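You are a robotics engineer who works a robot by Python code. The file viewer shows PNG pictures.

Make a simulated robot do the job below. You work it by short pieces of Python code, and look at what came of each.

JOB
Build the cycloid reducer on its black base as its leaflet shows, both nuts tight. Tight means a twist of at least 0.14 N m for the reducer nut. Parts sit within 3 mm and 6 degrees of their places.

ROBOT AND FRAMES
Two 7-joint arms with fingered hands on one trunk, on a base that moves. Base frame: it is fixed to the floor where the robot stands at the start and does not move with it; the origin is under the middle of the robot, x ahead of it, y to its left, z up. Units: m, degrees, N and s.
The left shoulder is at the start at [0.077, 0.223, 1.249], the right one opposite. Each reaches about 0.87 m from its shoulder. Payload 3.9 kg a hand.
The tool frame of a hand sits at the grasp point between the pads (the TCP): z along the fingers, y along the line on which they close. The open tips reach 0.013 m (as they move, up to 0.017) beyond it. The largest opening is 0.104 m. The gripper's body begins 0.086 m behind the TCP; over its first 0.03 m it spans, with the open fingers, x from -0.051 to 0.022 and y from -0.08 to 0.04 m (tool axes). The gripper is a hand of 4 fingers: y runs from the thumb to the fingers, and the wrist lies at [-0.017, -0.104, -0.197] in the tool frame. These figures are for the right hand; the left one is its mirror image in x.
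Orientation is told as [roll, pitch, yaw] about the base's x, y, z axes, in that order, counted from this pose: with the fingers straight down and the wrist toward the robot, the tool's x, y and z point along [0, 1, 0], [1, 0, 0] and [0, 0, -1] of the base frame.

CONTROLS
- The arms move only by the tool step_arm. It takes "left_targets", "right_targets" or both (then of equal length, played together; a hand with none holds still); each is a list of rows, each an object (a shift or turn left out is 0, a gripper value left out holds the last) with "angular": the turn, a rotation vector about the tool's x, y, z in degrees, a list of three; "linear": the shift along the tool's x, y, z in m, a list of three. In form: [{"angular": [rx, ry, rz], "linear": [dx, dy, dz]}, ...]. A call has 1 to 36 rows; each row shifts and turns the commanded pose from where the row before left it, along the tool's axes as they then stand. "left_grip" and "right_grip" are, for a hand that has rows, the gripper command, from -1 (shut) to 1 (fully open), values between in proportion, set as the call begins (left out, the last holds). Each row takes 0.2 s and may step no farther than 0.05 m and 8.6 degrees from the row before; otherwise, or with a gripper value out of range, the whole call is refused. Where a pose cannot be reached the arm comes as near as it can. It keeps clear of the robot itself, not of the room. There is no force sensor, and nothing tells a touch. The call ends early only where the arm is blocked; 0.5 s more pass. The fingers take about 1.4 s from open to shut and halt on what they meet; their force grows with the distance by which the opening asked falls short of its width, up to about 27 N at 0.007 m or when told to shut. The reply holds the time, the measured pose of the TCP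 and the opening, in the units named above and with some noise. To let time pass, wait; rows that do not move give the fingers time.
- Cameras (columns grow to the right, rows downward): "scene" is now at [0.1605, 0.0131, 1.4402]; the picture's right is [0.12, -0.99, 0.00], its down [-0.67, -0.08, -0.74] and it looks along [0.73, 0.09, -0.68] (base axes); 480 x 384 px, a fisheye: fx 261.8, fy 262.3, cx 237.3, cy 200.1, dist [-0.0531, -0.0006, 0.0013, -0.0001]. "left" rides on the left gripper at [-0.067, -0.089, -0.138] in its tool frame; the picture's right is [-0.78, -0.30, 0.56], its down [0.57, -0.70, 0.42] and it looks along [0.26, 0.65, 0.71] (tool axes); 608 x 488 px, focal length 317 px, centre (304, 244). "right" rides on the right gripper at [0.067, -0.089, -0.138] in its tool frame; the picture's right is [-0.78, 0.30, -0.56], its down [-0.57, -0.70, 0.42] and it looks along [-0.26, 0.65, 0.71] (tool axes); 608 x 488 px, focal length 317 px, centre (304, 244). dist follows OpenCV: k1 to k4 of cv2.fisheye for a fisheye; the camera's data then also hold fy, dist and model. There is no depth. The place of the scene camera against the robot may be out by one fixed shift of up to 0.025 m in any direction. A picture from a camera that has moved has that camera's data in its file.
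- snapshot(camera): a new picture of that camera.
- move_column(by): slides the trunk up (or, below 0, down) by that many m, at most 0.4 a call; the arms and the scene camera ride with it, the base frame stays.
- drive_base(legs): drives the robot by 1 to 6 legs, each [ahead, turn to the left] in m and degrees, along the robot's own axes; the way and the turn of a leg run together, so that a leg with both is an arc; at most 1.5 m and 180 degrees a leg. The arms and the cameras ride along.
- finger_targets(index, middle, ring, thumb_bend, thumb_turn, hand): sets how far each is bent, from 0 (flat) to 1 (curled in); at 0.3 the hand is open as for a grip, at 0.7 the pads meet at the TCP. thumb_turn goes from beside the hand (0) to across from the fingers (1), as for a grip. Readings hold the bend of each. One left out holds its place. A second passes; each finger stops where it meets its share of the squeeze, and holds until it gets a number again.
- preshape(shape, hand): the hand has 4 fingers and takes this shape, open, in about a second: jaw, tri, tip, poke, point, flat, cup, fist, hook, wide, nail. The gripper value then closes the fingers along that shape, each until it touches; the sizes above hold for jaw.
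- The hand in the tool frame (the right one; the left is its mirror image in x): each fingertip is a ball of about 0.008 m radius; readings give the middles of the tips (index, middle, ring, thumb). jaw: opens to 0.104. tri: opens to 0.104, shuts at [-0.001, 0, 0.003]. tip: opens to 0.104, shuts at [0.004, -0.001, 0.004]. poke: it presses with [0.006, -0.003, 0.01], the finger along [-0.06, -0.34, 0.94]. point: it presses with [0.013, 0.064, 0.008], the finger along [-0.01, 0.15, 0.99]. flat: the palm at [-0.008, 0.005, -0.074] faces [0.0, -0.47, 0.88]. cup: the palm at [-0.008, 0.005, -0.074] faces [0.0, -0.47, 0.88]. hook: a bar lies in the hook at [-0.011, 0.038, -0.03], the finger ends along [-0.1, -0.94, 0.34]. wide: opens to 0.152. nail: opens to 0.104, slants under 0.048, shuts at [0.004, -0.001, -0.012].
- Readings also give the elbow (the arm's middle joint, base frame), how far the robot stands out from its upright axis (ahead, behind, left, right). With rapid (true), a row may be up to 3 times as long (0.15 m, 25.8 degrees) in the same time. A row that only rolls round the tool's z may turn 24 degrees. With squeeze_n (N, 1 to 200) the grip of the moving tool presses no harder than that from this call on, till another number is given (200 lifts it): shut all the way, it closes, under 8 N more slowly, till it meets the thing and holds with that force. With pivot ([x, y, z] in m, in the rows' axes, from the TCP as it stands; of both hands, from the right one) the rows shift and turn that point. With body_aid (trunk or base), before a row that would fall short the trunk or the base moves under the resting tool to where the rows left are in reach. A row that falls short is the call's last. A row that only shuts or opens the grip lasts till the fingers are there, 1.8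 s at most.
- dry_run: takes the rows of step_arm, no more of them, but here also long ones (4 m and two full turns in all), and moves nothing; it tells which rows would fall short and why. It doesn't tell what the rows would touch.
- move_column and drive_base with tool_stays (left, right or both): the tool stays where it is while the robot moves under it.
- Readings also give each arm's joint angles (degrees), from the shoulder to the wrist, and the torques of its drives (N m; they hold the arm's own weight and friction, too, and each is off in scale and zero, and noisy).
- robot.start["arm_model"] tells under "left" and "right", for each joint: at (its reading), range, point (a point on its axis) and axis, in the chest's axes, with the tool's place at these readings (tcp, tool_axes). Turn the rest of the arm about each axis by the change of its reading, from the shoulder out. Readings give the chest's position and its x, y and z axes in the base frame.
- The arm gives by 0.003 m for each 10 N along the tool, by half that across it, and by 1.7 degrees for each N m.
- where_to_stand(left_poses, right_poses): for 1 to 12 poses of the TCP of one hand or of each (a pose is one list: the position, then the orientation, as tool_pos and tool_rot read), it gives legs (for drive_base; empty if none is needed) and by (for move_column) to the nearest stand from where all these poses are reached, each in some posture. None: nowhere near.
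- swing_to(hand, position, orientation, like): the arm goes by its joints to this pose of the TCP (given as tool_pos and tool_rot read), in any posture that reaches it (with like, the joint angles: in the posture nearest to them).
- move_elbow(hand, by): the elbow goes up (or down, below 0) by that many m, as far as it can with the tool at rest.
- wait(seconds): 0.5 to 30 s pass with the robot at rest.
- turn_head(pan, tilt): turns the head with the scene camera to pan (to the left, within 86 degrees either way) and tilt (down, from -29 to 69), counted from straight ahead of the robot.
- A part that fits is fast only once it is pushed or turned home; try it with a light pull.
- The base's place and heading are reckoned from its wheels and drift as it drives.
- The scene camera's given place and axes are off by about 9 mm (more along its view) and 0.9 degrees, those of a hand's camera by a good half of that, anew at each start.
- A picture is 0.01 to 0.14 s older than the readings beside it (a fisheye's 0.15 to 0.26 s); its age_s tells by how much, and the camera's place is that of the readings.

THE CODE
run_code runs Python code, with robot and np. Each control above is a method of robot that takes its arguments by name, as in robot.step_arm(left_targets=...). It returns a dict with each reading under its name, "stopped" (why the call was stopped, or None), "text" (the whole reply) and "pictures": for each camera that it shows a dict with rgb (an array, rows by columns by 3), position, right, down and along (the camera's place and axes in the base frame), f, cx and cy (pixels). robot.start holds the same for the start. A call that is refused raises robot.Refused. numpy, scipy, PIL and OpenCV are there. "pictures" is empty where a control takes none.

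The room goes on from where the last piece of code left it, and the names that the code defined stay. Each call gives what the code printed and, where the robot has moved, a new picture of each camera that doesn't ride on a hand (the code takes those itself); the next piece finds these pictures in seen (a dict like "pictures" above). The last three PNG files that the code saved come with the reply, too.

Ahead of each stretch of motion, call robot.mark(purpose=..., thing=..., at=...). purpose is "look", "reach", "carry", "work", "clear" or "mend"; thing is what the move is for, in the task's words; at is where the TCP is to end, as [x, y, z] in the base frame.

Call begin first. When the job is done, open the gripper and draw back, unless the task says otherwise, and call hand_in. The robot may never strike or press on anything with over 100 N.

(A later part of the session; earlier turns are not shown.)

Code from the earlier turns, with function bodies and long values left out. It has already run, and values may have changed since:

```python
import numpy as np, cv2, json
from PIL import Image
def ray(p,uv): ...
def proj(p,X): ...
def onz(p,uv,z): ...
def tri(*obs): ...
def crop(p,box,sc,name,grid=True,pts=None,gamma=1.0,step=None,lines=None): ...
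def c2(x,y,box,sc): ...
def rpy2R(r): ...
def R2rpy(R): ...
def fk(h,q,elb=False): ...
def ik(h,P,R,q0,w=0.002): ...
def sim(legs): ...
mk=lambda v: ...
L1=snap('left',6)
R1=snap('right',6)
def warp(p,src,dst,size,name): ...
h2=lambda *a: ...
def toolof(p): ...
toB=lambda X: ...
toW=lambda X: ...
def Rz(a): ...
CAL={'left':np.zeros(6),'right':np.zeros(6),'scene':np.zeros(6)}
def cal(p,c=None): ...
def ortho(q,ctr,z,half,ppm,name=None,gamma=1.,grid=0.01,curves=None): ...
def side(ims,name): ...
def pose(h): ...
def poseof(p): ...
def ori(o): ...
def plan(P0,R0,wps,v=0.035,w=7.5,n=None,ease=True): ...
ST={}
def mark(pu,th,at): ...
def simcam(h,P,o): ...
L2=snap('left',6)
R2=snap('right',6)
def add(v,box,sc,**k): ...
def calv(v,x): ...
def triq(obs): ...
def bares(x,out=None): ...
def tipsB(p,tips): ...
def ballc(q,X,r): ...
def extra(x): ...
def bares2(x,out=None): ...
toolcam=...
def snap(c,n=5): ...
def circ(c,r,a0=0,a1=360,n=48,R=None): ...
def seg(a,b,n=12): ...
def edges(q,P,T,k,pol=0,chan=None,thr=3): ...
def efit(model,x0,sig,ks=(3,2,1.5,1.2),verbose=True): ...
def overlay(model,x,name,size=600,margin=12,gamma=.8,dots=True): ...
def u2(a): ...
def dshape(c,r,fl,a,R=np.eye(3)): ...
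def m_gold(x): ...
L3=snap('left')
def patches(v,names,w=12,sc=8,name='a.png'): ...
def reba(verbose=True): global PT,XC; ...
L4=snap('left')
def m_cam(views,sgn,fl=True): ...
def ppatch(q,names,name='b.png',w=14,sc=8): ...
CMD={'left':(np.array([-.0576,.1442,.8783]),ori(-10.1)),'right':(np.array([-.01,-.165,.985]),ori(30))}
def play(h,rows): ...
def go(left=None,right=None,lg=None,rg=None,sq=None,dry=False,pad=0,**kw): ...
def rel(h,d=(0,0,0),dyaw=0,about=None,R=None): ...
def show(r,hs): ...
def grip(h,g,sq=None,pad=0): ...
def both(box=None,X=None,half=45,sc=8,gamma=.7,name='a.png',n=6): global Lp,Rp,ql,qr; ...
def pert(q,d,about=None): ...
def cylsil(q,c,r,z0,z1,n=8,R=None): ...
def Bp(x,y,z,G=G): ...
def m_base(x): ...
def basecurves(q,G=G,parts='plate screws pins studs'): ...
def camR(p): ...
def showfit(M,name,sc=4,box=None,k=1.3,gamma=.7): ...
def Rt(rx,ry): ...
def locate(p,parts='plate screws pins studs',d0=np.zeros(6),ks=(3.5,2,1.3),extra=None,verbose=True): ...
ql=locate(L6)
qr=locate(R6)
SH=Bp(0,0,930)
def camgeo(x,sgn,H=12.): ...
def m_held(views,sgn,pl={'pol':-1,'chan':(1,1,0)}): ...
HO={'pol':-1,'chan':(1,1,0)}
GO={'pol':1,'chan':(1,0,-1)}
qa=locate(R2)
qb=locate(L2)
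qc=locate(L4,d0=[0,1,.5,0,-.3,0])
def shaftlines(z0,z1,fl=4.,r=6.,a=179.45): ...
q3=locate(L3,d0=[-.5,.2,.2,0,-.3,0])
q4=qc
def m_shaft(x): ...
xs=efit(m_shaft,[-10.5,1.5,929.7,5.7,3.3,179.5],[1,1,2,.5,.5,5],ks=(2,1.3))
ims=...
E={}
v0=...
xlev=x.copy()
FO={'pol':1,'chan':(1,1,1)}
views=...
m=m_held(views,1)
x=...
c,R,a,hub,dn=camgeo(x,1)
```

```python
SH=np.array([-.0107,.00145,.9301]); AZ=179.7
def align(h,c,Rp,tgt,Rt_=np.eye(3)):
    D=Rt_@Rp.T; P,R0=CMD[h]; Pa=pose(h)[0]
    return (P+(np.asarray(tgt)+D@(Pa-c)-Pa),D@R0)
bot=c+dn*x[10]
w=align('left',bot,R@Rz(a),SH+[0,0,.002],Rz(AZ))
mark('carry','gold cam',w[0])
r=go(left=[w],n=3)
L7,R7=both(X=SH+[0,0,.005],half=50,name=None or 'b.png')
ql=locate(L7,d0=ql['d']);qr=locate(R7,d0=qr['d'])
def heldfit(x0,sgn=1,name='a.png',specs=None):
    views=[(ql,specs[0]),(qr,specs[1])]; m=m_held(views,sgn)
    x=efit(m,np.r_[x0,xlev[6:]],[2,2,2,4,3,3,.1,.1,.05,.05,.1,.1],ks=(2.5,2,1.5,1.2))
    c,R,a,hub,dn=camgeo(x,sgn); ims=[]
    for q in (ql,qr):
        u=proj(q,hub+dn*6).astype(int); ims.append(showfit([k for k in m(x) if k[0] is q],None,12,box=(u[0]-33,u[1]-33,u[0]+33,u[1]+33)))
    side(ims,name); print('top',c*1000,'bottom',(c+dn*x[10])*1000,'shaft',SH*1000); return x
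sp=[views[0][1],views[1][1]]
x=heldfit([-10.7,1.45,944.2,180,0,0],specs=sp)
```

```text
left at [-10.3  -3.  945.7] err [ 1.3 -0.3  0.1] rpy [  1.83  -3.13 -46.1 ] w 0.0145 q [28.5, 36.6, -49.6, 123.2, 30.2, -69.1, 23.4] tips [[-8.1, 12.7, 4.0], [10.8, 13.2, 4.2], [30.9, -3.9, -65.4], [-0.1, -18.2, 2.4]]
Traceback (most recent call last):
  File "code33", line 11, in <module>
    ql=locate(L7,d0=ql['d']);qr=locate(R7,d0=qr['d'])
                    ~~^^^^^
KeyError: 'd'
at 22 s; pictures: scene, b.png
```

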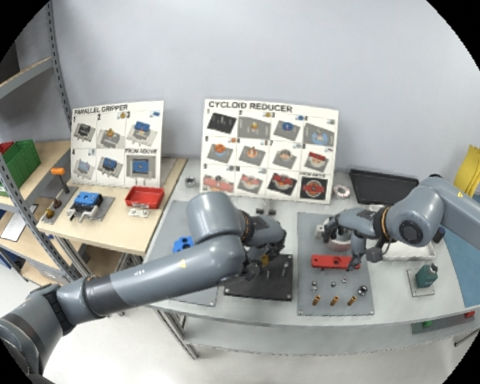

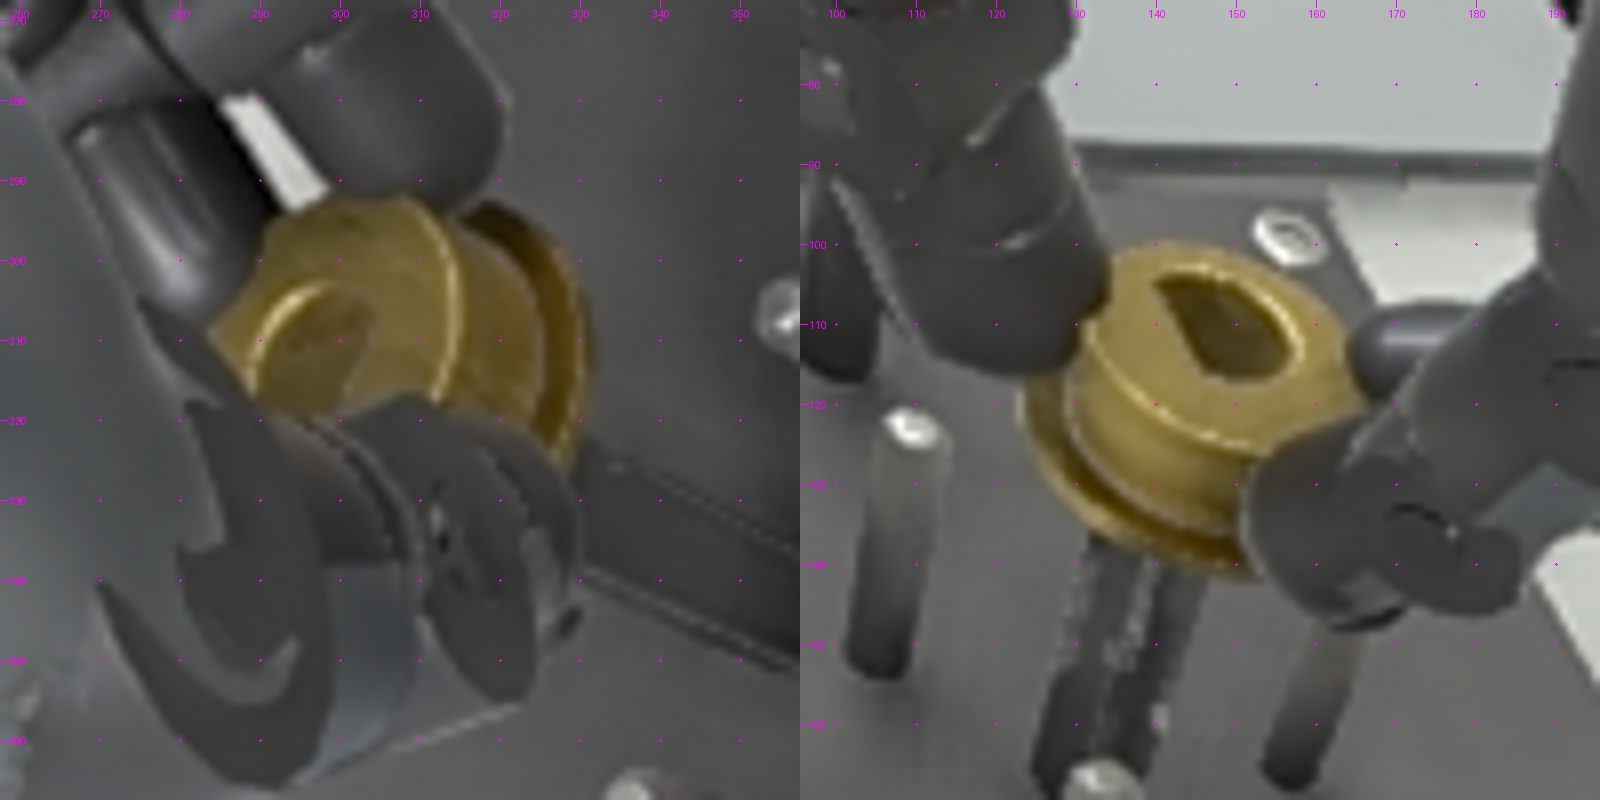

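```python
DL=np.array([-1.2,-.37,-.45,.07,-.13,-.14]);DR=np.array([.96,-.05,-1.07,-.09,-.29,-.05])
ql=locate(L7,d0=DL);qr=locate(R7,d0=DR)
def heldfit(x0,sgn=1,name='a.png',specs=None):
    views=[(ql,specs[0]),(qr,specs[1])]; m=m_held(views,sgn)
    x=efit(m,np.r_[x0,xlev[6:]],[2,2,2,4,3,3,.1,.1,.05,.05,.1,.1],ks=(2.5,2,1.5,1.2))
    c,R,a,hub,dn=camgeo(x,sgn); ims=[]
    for q in (ql,qr):
        u=proj(q,hub+dn*6).astype(int); ims.append(showfit([k for k in m(x) if k[0] is q],None,12,box=(u[0]-33,u[1]-33,u[0]+33,u[1]+33)))
    side(ims,name); print('top',c*1000,'bottom',(c+dn*x[10])*1000,'shaft',SH*1000); return x
sp=[views[0][1],views[1][1]]
x=heldfit([-11.7,1.45,944.5,180,0,0],specs=sp)
```

```text
left view shift [-0.25 -0.9  -0.11 -0.1  -0.24  0.05] n 204 inl 168 med 0.17
right view shift [ 0.85 -0.   -1.01 -0.05 -0.33 -0.04] n 220 inl 180 med 0.19
fit [-10.93   0.86 944.98 181.43  -0.07   0.72   5.63   3.46  10.95  14.12  12.13   1.01] sd [0.06 0.07 0.07 1.14 0.44 0.52 0.04 0.07 0.04 0.04 0.07 0.08] n 139 med 0.15
top [-10.9335   0.8633 944.9773] bottom [-11.0869   0.8475 932.8436] shaft [-10.7    1.45 930.1 ]
at 22 s; pictures: a.png
```

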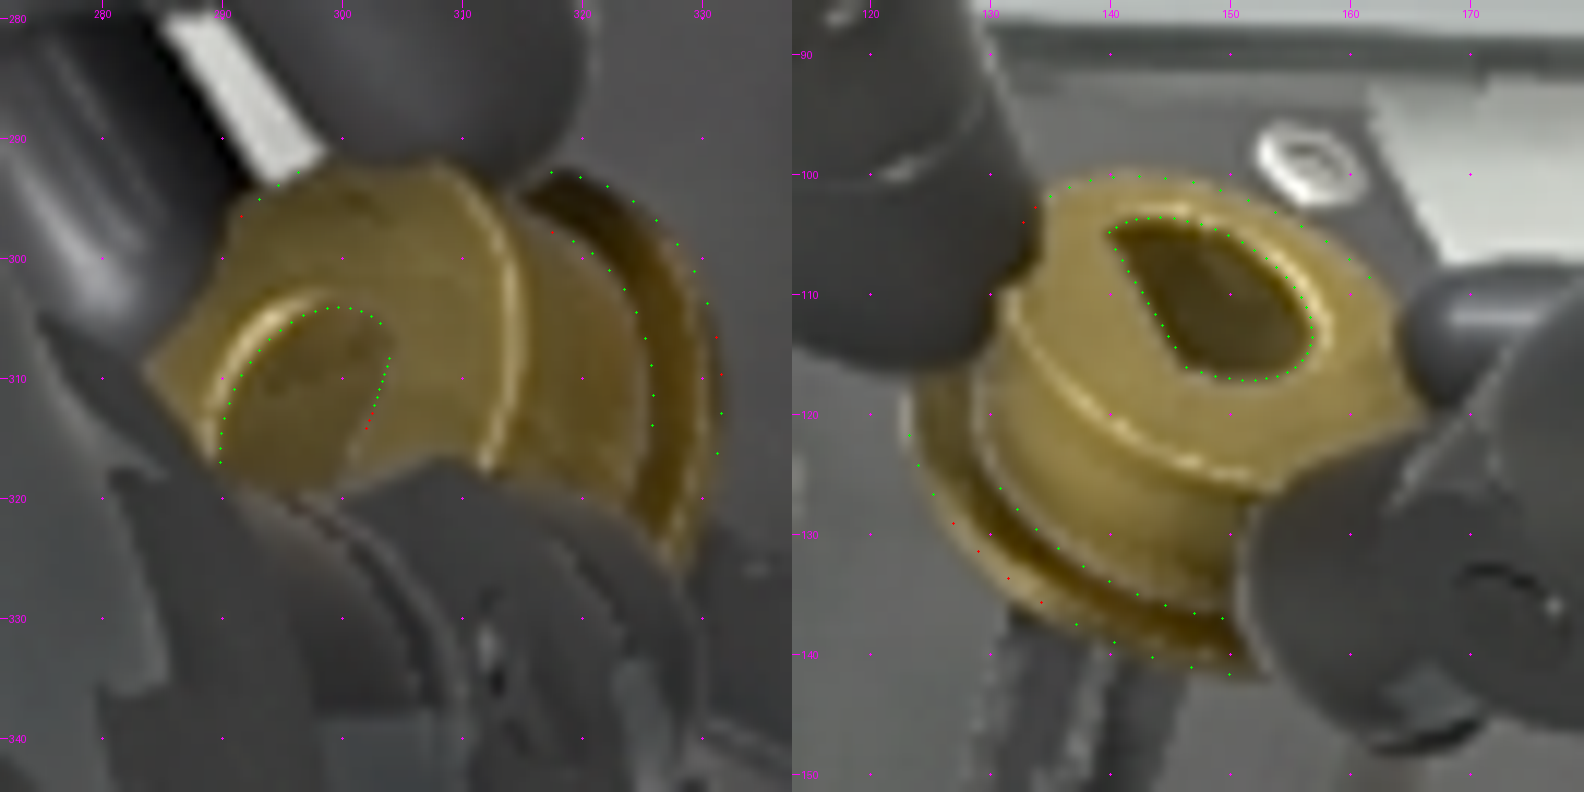

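```python
c,R,a,hub,dn=camgeo(x,1);bot=c+dn*x[10]
w=align('left',bot,R@Rz(a),SH+[0,0,.0012],Rz(AZ))
w2=(w[0]-[0,0,.005],w[1])
mark('carry','gold cam',w2[0])
r=go(left=[w,w2],v=.0015,w=1.5)
L8,R8=both(X=SH+[0,0,.002],half=50,name='b.png')
ql=locate(L8,d0=ql0 if False else DL);qr=locate(R8,d0=DR)
x=heldfit([-10.7,1.45,938.5,180,0,0],specs=sp)
```

```text
left at [-10.6  -2.6 939.2] err [ 1.  -0.4  0.1] rpy [  2.48  -3.76 -47.87] w 0.0149 q [28.0, 37.3, -50.0, 123.1, 30.2, -67.3, 21.5] tips [[-8.1, 12.7, 4.0], [10.8, 13.2, 4.2], [30.9, -3.9, -65.4], [-0.1, -18.2, 2.4]]
left view shift [-0.09 -0.52  1.82 -0.02 -0.17 -0.12] n 210 inl 171 med 0.17
right view shift [ 0.79  0.09 -0.89  0.   -0.41 -0.05] n 213 inl 170 med 0.19
fit [-10.84   1.63 940.4  181.01   0.17   0.78   5.64   3.47  10.96  14.13  12.18   1.01] sd [0.06 0.07 0.07 1.14 0.45 0.52 0.04 0.07 0.04 0.04 0.08 0.08] n 138 med 0.15
top [-10.8445   1.632  940.3976] bottom [-11.0102   1.6682 928.221 ] shaft [-10.7    1.45 930.1 ]
at 23 s; pictures: scene, b.png, a.png
```

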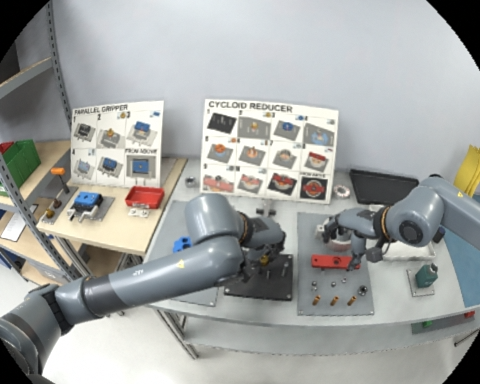

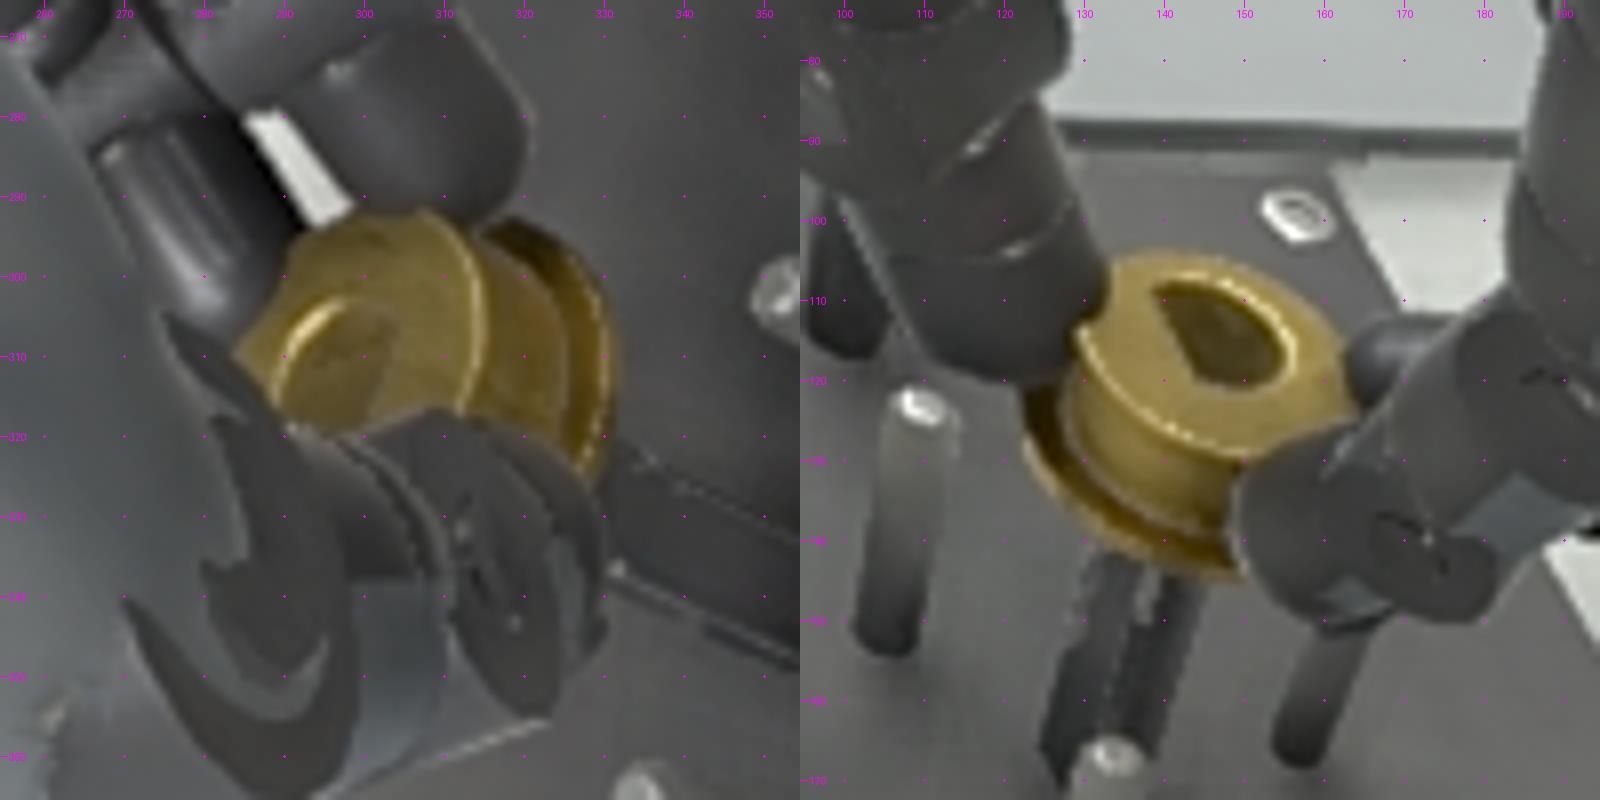

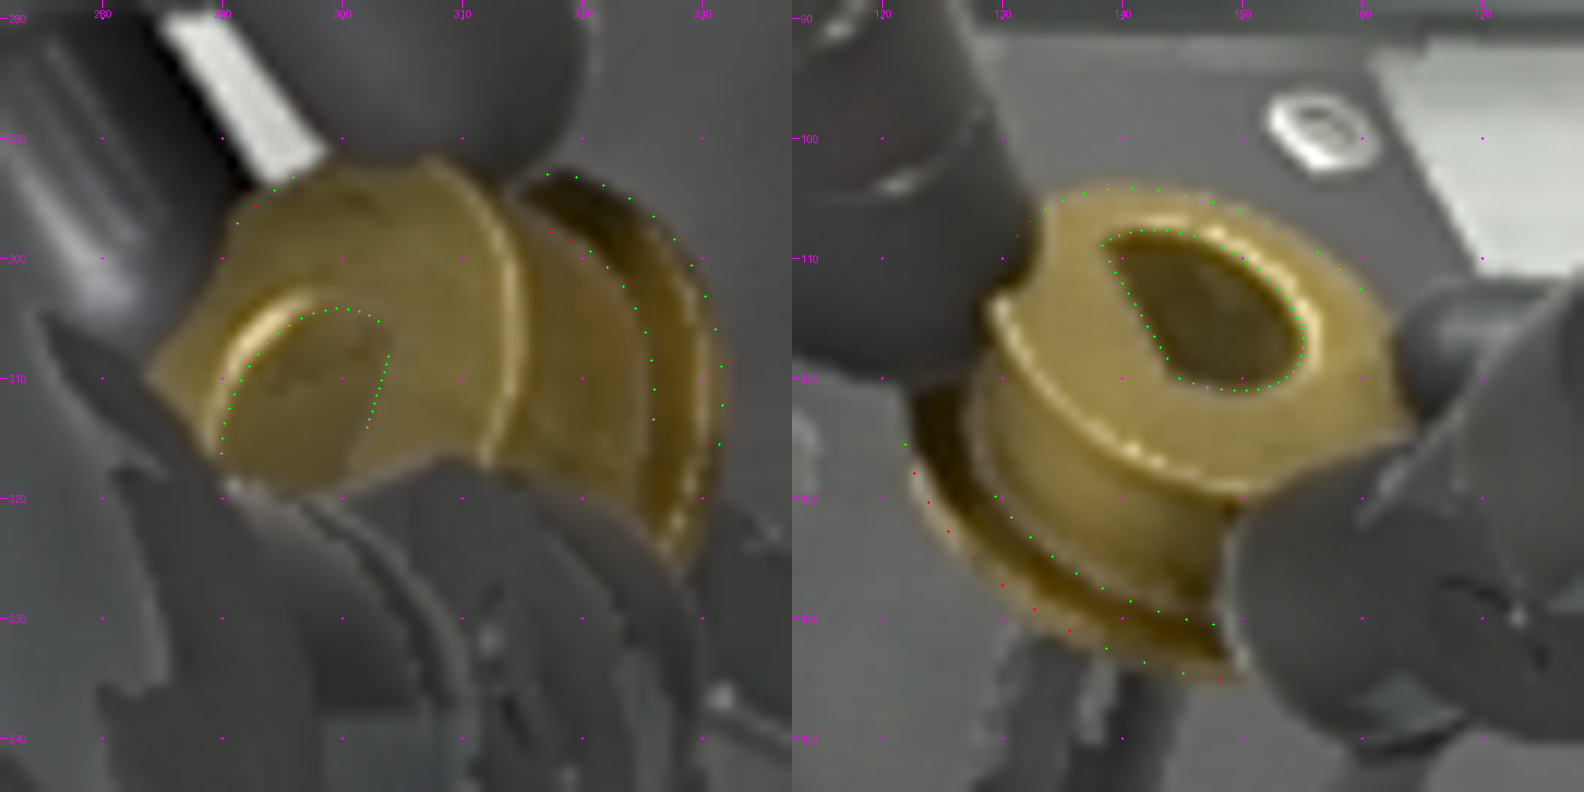

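```python
print(ST['left_joint torques'])
TQ=[]
_show=show
def show(r,hs):
    _show(r,hs)
    for h in hs: print('   tq',r[h+'_joint torques']); TQ.append((h,r[h+'_joint angles'],r[h+'_joint torques']))
w=rel('left',(0.1,-0.1,-3.5))
r=go(left=[w],n=2)
L9,R9=both(X=SH+[0,0,.002],half=50,name='b.png')
ql=locate(L9,d0=[0,-.5,1.8,0,-.2,0]);qr=locate(R9,d0=DR)
x=heldfit([-10.7,1.45,937.5,180,0,0],specs=sp)
```

```text
[11.9, 0.8, 6.23, 7.04, -1.27, 0.8, 0.0]
left at [-10.5  -1.4 936.9] err [1.  0.9 1.3] rpy [  2.45  -3.8  -47.87] w 0.0149 q [27.8, 37.2, -50.2, 122.7, 30.0, -66.9, 21.4] tips [[-8.1, 12.7, 4.0], [10.8, 13.2, 4.2], [30.9, -3.9, -65.4], [-1.0, -18.6, 2.3]]
   tq [11.66, 1.29, 6.12, 7.19, -1.3, 0.8, 0.06]
left view shift [ 0.06 -1.61  0.66  0.01 -0.1  -0.13] n 209 inl 164 med 0.17
right view shift [ 0.66  0.03 -0.92 -0.04 -0.43 -0.05] n 217 inl 174 med 0.18
fit [-10.61   1.78 936.88 182.39  -0.95   1.38   5.61   3.54  10.98  14.14  12.21   0.95] sd [0.07 0.07 0.08 1.2  0.47 0.55 0.05 0.08 0.04 0.04 0.08 0.08] n 133 med 0.2
top [-10.612    1.7807 936.8828] bottom [-10.907    1.5781 924.6786] shaft [-10.7    1.45 930.1 ]
at 24 s; pictures: scene, b.png, a.png
```

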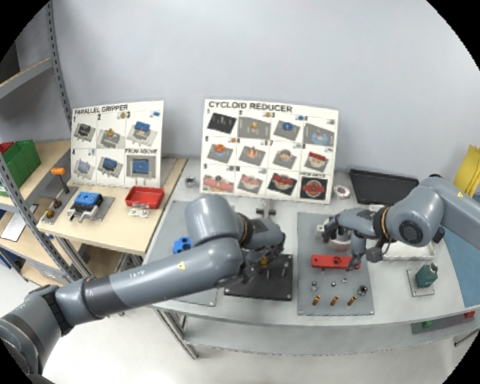

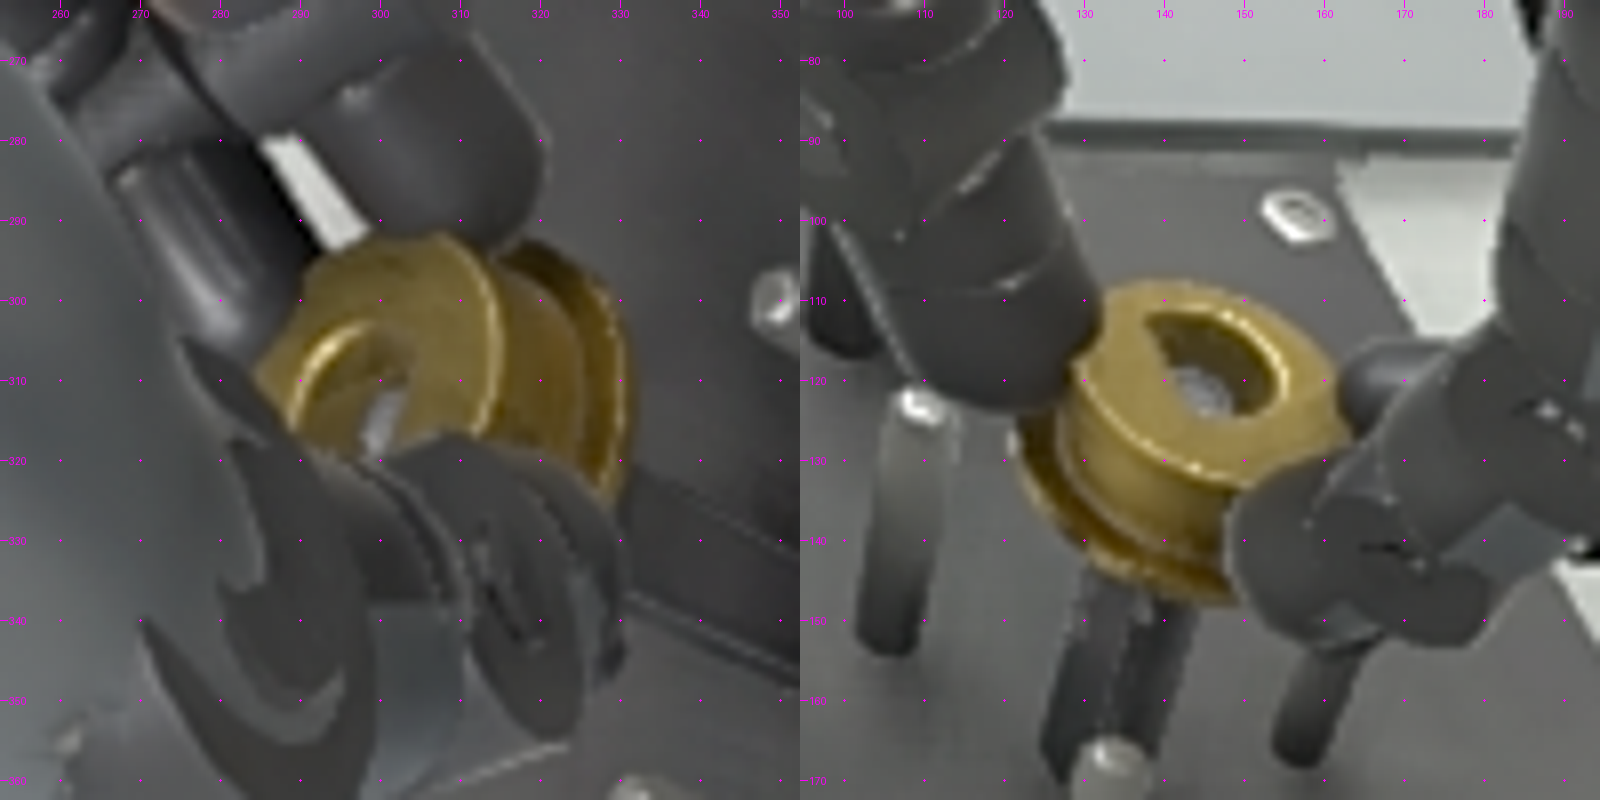

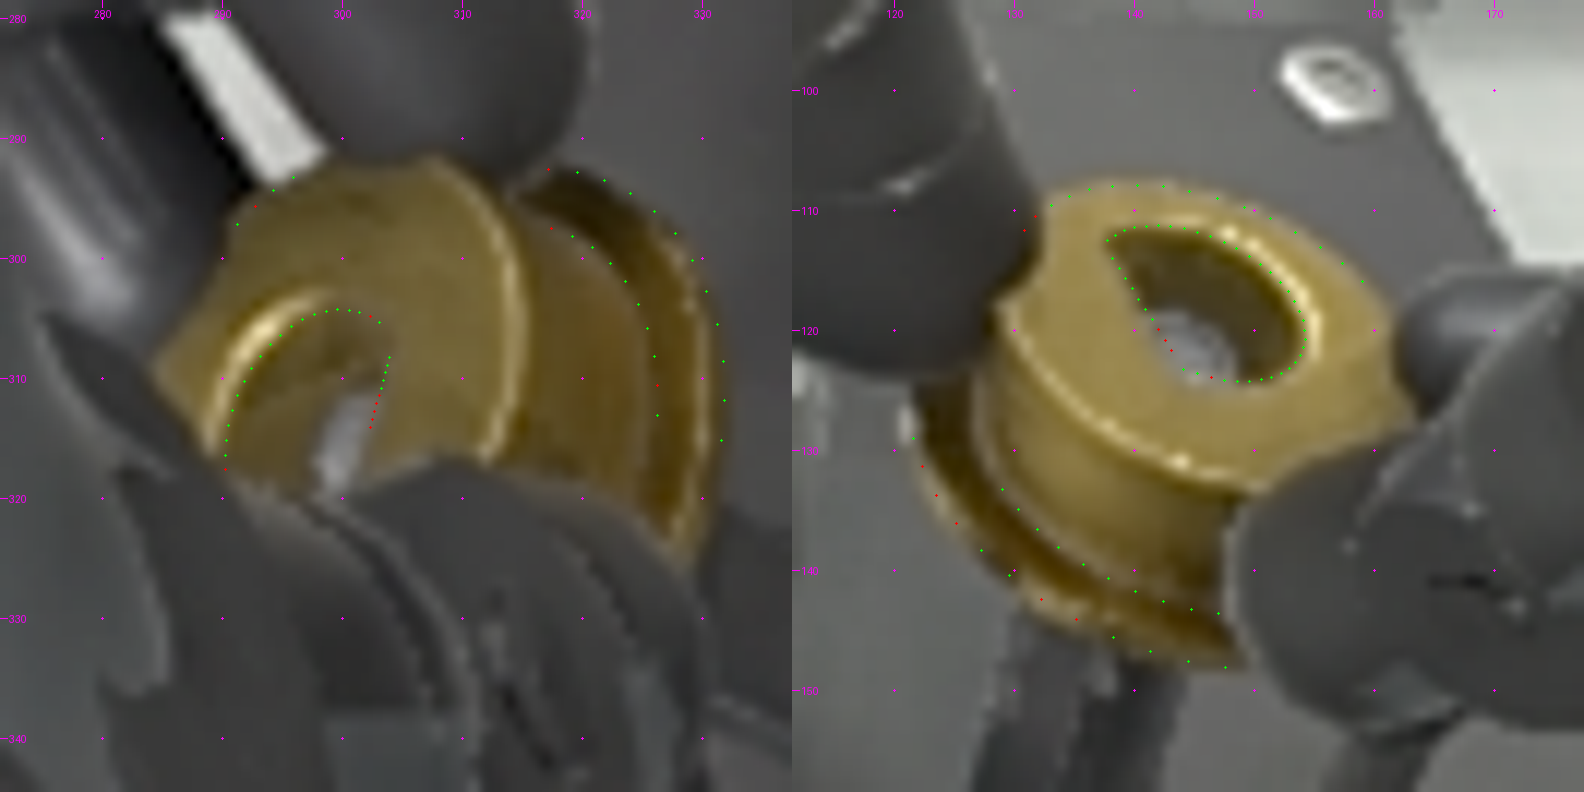

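```python
w=rel('left',(0,0,-13))
mark('carry','gold cam',w[0])
r=go(left=[w],v=.005)
L10,R10=both(X=SH+[0,0,-.012],half=50,name='b.png',n=2)
mark('clear','gold cam',w[0])
r=grip('left',-0.35)
L11,R11=both(X=SH+[0,0,-.03],half=66,sc=6,name='a.png',n=3)
```

```text
left at [-10.1  -1.5 922.7] err [1.4 0.8 0.2] rpy [  2.56  -3.73 -47.94] w 0.0149 q [26.9, 37.0, -51.1, 121.4, 28.9, -65.1, 21.0] tips [[-8.1, 12.7, 4.0], [10.8, 13.2, 4.2], [30.9, -3.9, -65.4], [-0.7, -18.4, 2.1]]
   tq [12.74, 1.34, 6.85, 7.29, -1.4, 0.7, 0.0]
left at [ -9.7  -1.7 922.8] err [1.8 0.6 0.2] rpy [  2.59  -3.81 -47.95] w 0.034 q [26.9, 37.0, -51.1, 121.4, 28.7, -65.1, 21.0] tips [[-8.6, 25.2, 4.2], [11.1, 23.9, 4.4], [30.5, -7.5, -56.1], [0.1, -25.8, 2.8]]
   tq [11.89, 1.26, 6.17, 7.66, -1.06, 0.63, 0.05]
at 27 s; pictures: scene, b.png, a.png
```

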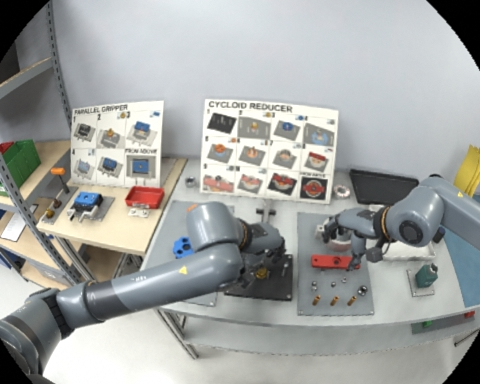

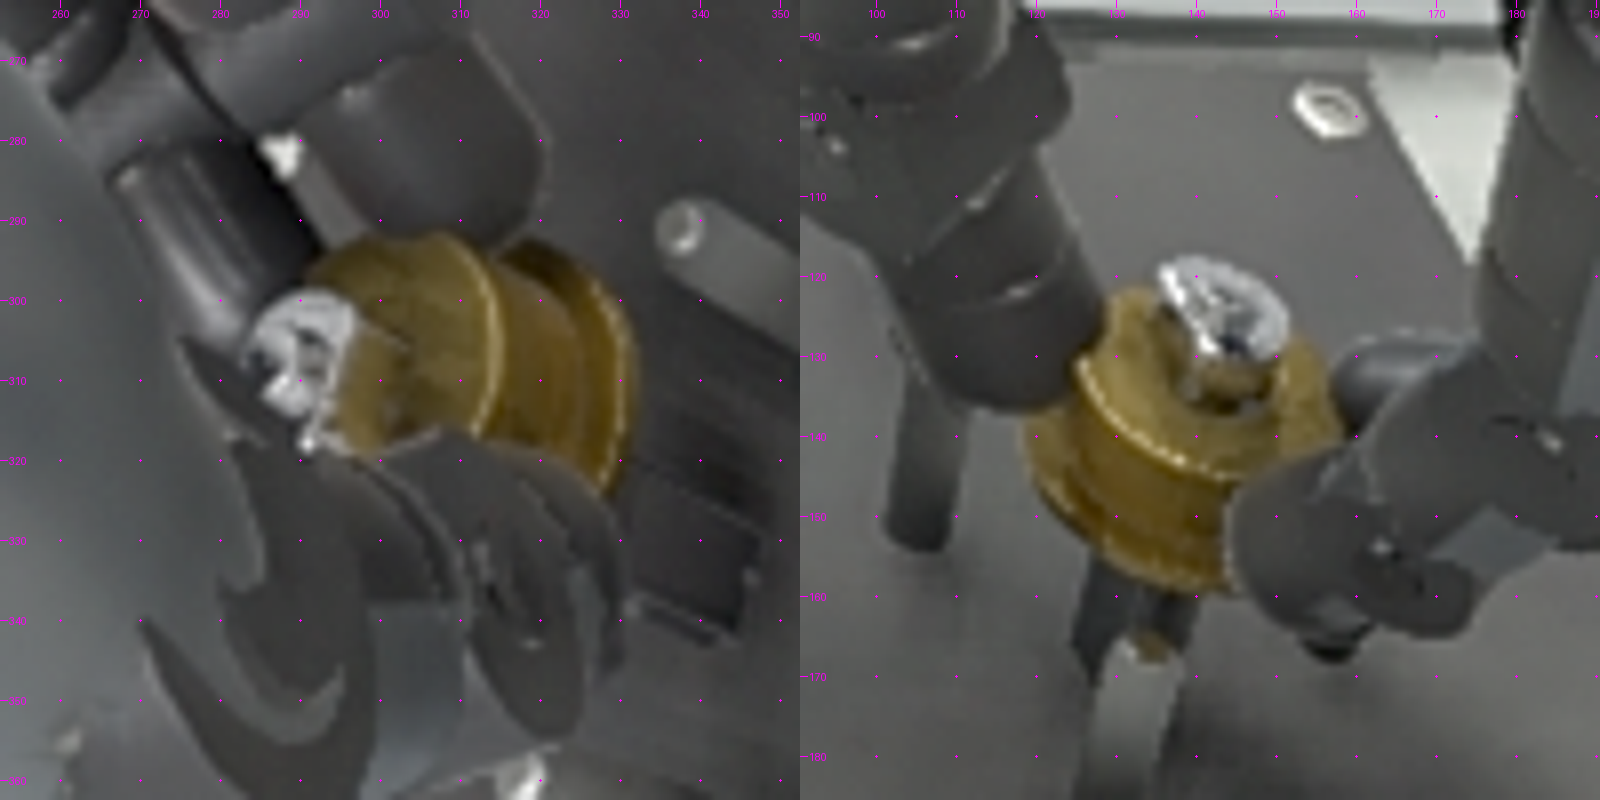

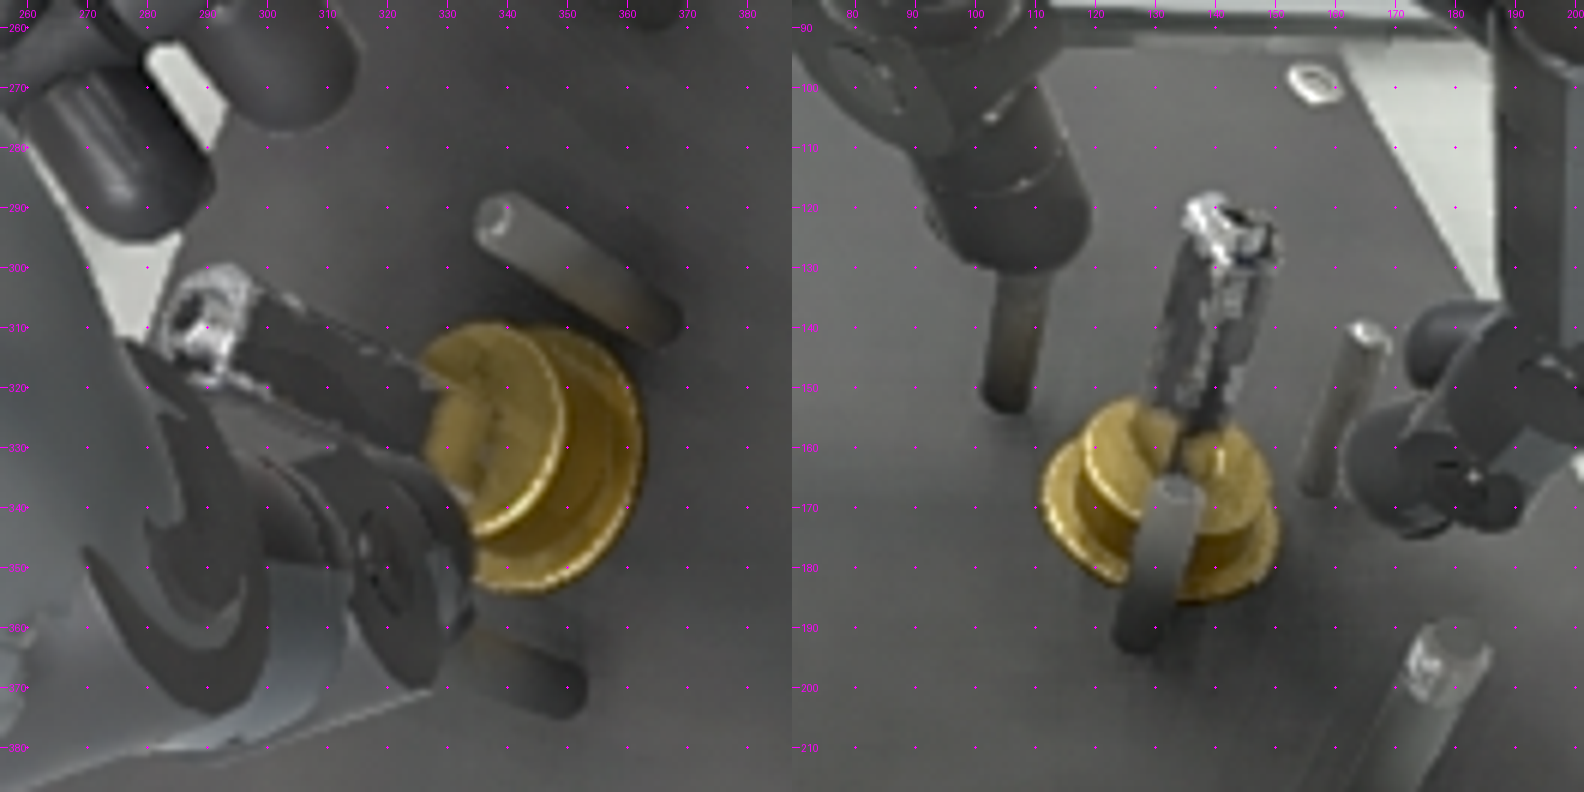

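```python
ql=locate(L11,'plate screws studs',d0=[0,-1,1,0,-.2,0]);qr=locate(R11,'plate screws studs',d0=DR)
def m_g(x):
    c=x[:3]/1000
    return [(ql,circ(c-[0,0,.0121],.0141,130,270,20),GO),(qr,circ(c-[0,0,.0121],.0141,140,230,14),GO),(qr,circ(c-[0,0,.0121],.0141,270,320,8),GO),(qr,circ(c-[0,0,.0003],.011,100,130,5),GO),(qr,circ(c-[0,0,.0003],.011,-20,20,6),GO),(ql,circ(c-[0,0,.0003],.011,-75,-30,8),GO)]
xg=efit(m_g,[-10.7,-1.05,887.2],[1,1,2])
qL1=cal(L1);qR1=cal(R1)
side([ortho(qL1,(.036,.196),.8855,.05,6),ortho(qL1,(.160,.192),.8855,.05,6),ortho(qR1,(.125,-.21),.904,.068,4.4)],'a.png')
def cyc(c,a,R=np.eye(3),ph=10,Rr=39.,rr=4.,e=2.5,a0=0,a1=360,n=108):
    """disc outline; a = direction of a pin hole, ph = lobe phase"""
    t=np.radians(np.linspace(a0,a1,n,endpoint=False)-a-ph)
    def f(t):
        z=Rr*np.exp(1j*t)+e*np.exp(10j*t); dz=1j*Rr*np.exp(1j*t)+10j*e*np.exp(10j*t); z=z+1j*dz/abs(dz)*rr
        z=z*np.exp(1j*np.radians(a+ph))/1000; return np.c_[z.real,z.imag,0*t]@R.T
    P=f(t);T=f(t+1e-4)-P; return np.asarray(c)+P,T/np.linalg.norm(T,axis=1)[:,None]
def m_disc(views,chan):
    def m(x):
        c=x[:3]/1000;a=x[3];out=[]
        for q in views:
            az=np.degrees(np.arctan2(*(q['position']-c)[[1,0]]))
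            out.append((q,circ(c,x[4]/1000),{'pol':-1}))
            for k in range(3): out.append((q,circ(c+u2(a+120*k)*x[6]/1000,x[5]/1000,n=30),{'pol':-1}))
            out.append((q,cyc(c,a,ph=x[7],Rr=x[8],rr=x[9],e=x[10]),{'pol':1}))
        return out
    return m
m=m_disc([qL1,qb],None);xbl=efit(m,[35.5,196,885.5,25,11.2,7.8,22.5,10,39,4,2.5],[2,2,2,3,.5,.5,.5,3,2,2,.5])
mo=m_disc([qL1,qa],None);xor_=efit(mo,[159.6,192,885.5,-33,11.2,7.8,22.5,-10,39,4,2.5],[2,2,2,6,.5,.5,.5,3,2,2,.5],ks=(4,3,2,1.3))
side([showfit([k for k in m(xbl) if k[0] is qL1],None,7),showfit([k for k in m(xbl) if k[0] is qb],None,7),showfit([k for k in mo(xor_) if k[0] is qL1],None,7)],'b.png')
```

```text
left view shift [-0.27 -1.33  1.   -0.04 -0.04 -0.06] n 151 inl 122 med 0.16
right view shift [ 0.79 -0.02 -0.74 -0.03 -0.31 -0.06] n 147 inl 119 med 0.14
fit [-10.74  -0.89 888.4 ] sd [0.06 0.04 0.09] n 60 med 0.12
fit [ 34.55 196.52 887.41  24.55  11.21   7.76  22.38   9.91  39.4    4.02   2.11] sd [0.04 0.02 0.07 0.08 0.03 0.02 0.03 0.14 0.46 0.43 0.04] n 432 med 0.13
fit [157.57 192.33 886.51 -34.03  11.08   7.64  22.36 -10.02  40.41   4.81   2.1 ] sd [0.05 0.03 0.06 0.14 0.05 0.04 0.05 0.21 0.65 0.6  0.06] n 380 med 0.12
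at 27 s; pictures: a.png, b.png
```

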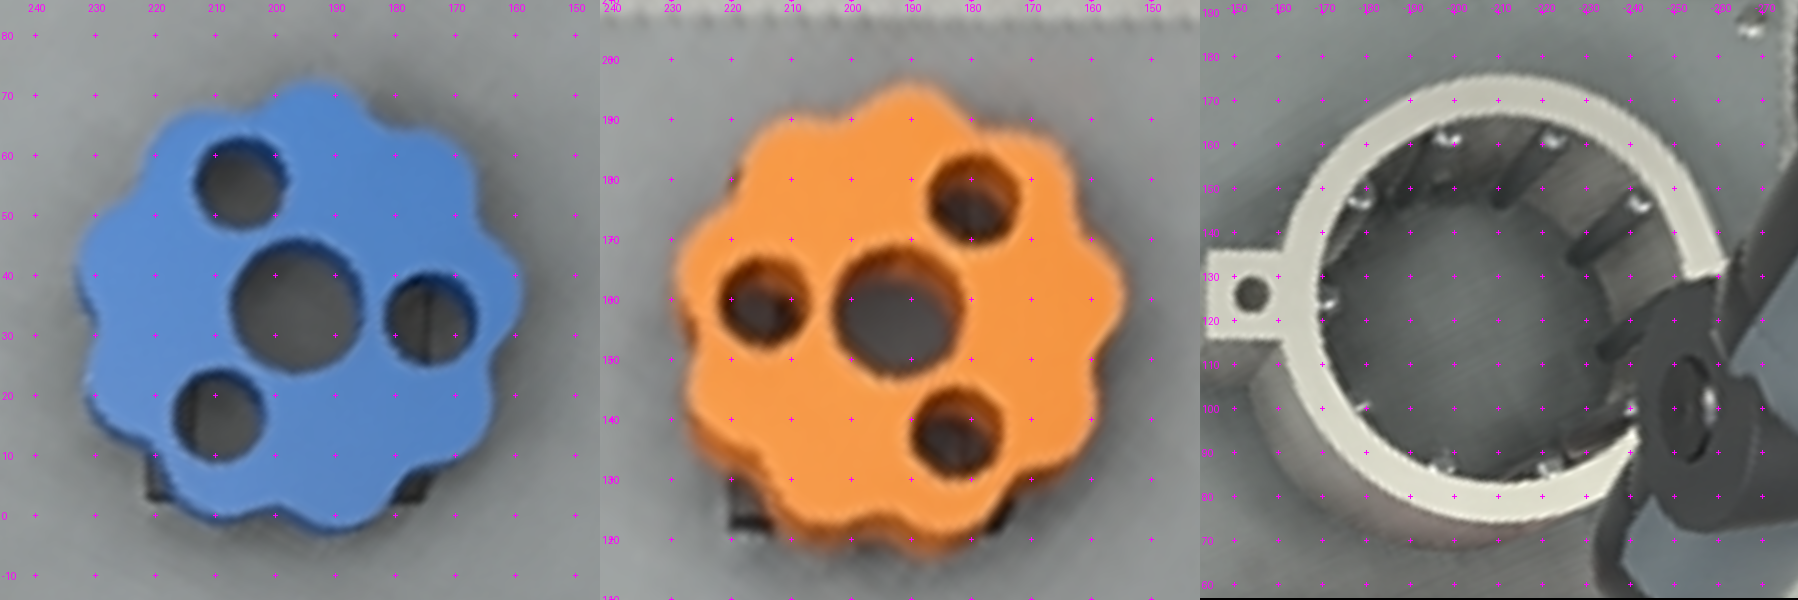

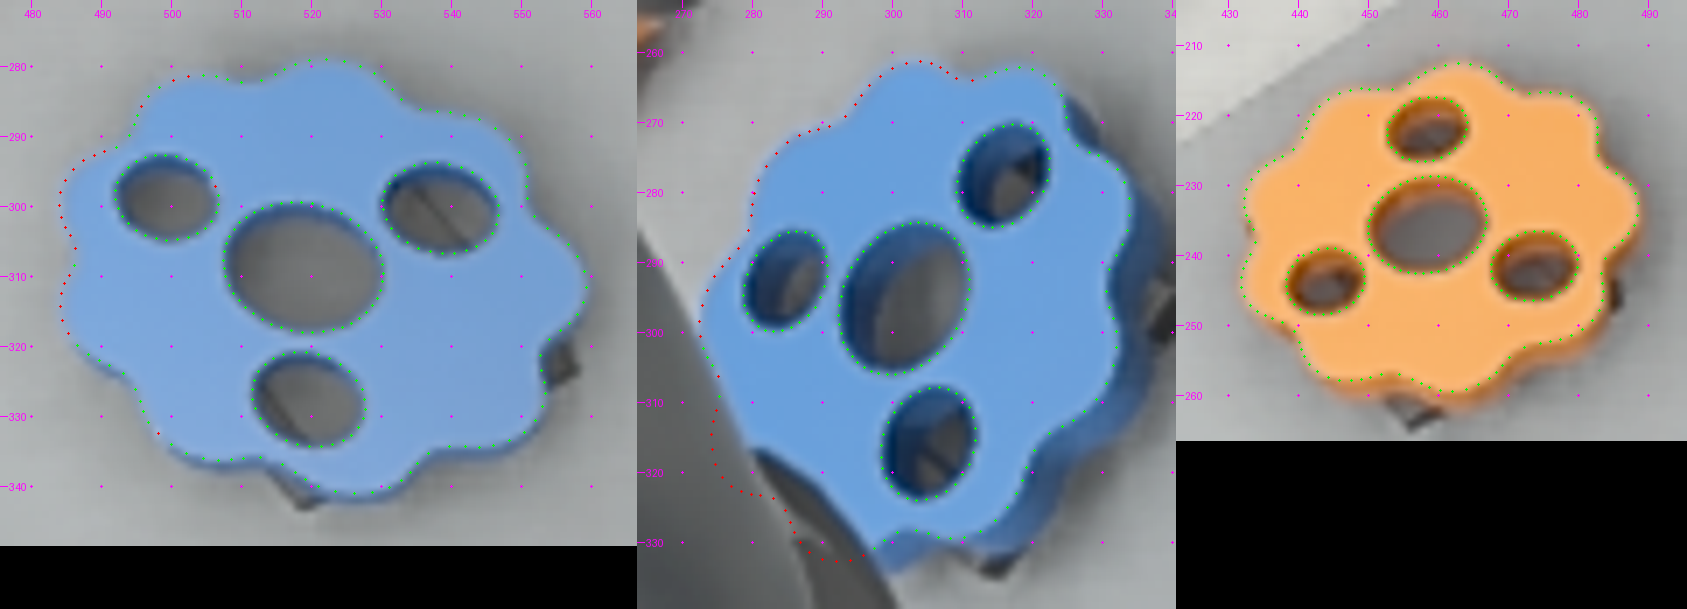

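```python
bc=np.array([.0345,.1965,.887]); yaw=-5.45
mark('reach','blue disc',bc)
P0=CMD['left'][0]
r=go(left=[(P0+[0,.002,.035],[1.5,-2,-46]),(P0+[.015,.07,.05],-32),(bc+[0,-.015,.06],-10),(bc+[0,0,.035],yaw)],lg=.92,v=.03)
L12=snap('left');L12['tips']=r['left_fingertips'];q=locate(L12,'plate screws studs')
def m_disc2(views,ph,tilt=False,rim=True):
    def m(x):
        c=x[:3]/1000;a=x[3];R=Rt(x[4],x[5]);out=[]
        for q in views:
            out.append((q,circ(c,.0112,R=R),{'pol':-1}))
            for k in range(3): out.append((q,circ(c+R@u2(a+120*k)*.0224,.00775,n=30,R=R),{'pol':-1}))
            if rim: out.append((q,cyc(c,a,R,ph=ph,Rr=39.4,rr=4.02,e=2.11),{'pol':1}))
        return out
    return m
m=m_disc2([q,qb,qL1],10);x=efit(m,[34.5,196.5,887,24.5,0,0],[2,2,2,3,.01,.01])
showfit([k for k in m(x) if k[0] is q],'a.png',7);
Image.fromarray(L12['rgb']).save('b.png')
```

```text
left at [ 35.1 196.4 923.3] err [ 0.6 -0.1  1.3] rpy [ 0.2   0.06 -5.37] w 0.0996 q [13.5, 47.0, -32.3, 122.0, 22.0, -73.6, 44.6] tips [[-11.7, 57.0, 3.5], [10.6, 58.7, 4.3], [29.7, -7.4, -55.0], [-0.1, -58.3, 2.2]]
   tq [11.1, 5.37, 6.07, 7.28, -1.3, 0.46, 0.03]
left view shift [ 0.67  0.4   0.96 -0.16 -0.13  0.08] n 60 inl 57 med 0.08
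fit [ 35.1  196.28 886.82  24.56   0.    -0.  ] sd [0.04 0.02 0.06 0.06 0.01 0.01] n 624 med 0.28
at 29 s; pictures: scene, a.png, b.png
```

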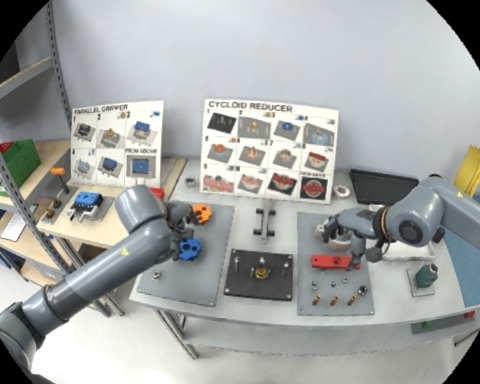

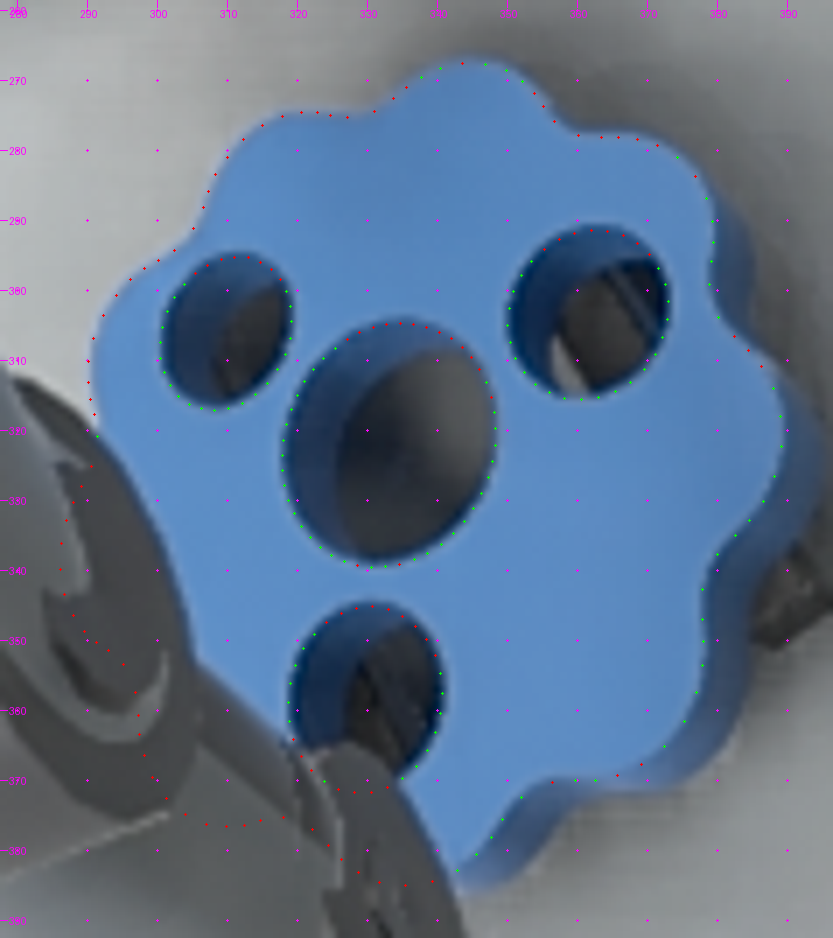

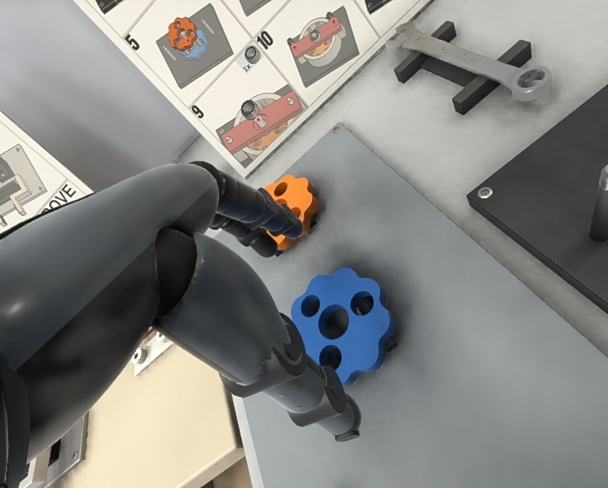

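```python
def cmdview(p,cmd=None):
    h=p['cam'];P,R=cmd or CMD[h]; t=toolcam(h,CAL[h]); q=dict(p); q['position']=P+R@t['position']
    for k in('right','down','along'): q[k]=R@t[k]
    return q
qc_=cmdview(L12);m=m_disc2([qc_],10);x=efit(m,[34.5,196.5,886,24.5,0,0],[3,3,3,3,.3,.3],ks=(4,3,2,1.3))
yaw=x[3]+10-40; T=x[:3]/1000-u2(yaw)*.0003+[0,0,.0006]; print(T,yaw)
mark('reach','blue disc',T)
r=go(left=[(T,yaw)],v=.012)
L13=snap('left',2)
r=grip('left',-1,sq=14)
L14=snap('left');qc_=cmdview(L14);m=m_disc2([qc_],10);x=efit(m,x,[3,3,3,3,3,3],ks=(5,3,2,1.3))
side([crop(L13,(210,190,410,460),3,None),crop(L14,(210,190,410,460),3,None),showfit(m(x),None,5)],'a.png')
```

```text
fit [ 34.25 195.51 885.13  24.39   0.02  -0.16] sd [0.09 0.05 0.17 0.08 0.14 0.14] n 194 med 0.13
[0.0339 0.1955 0.8857] -5.611208342117543
left at [ 34.1 195.  887.2] err [ 0.2 -0.5  1.5] rpy [ 0.33  0.04 -5.4 ] w 0.0996 q [11.6, 45.4, -34.8, 118.2, 18.3, -69.0, 44.7] tips [[-11.7, 57.0, 3.5], [10.6, 58.7, 4.3], [29.7, -7.4, -55.0], [-0.1, -58.3, 2.2]]
   tq [10.59, 4.32, 6.27, 7.62, -1.27, 0.58, 0.05]
left at [ 34.2 194.8 887.3] err [ 0.3 -0.8  1.6] rpy [ 0.29  0.01 -5.4 ] w 0.0624 q [11.6, 45.4, -34.8, 118.1, 18.3, -68.9, 44.7] tips [[-8.9, 37.1, 4.1], [10.7, 40.5, 4.0], [29.7, -6.7, -59.8], [0.2, -39.8, 2.9]]
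   tq [10.4, 4.54, 6.24, 7.78, -1.19, 0.46, 0.0]
fit [ 33.23 196.25 884.51  25.34  -0.21  -0.19] sd [0.11 0.06 0.15 0.1  0.16 0.13] n 165 med 0.2
at 33 s; pictures: scene, a.png
```

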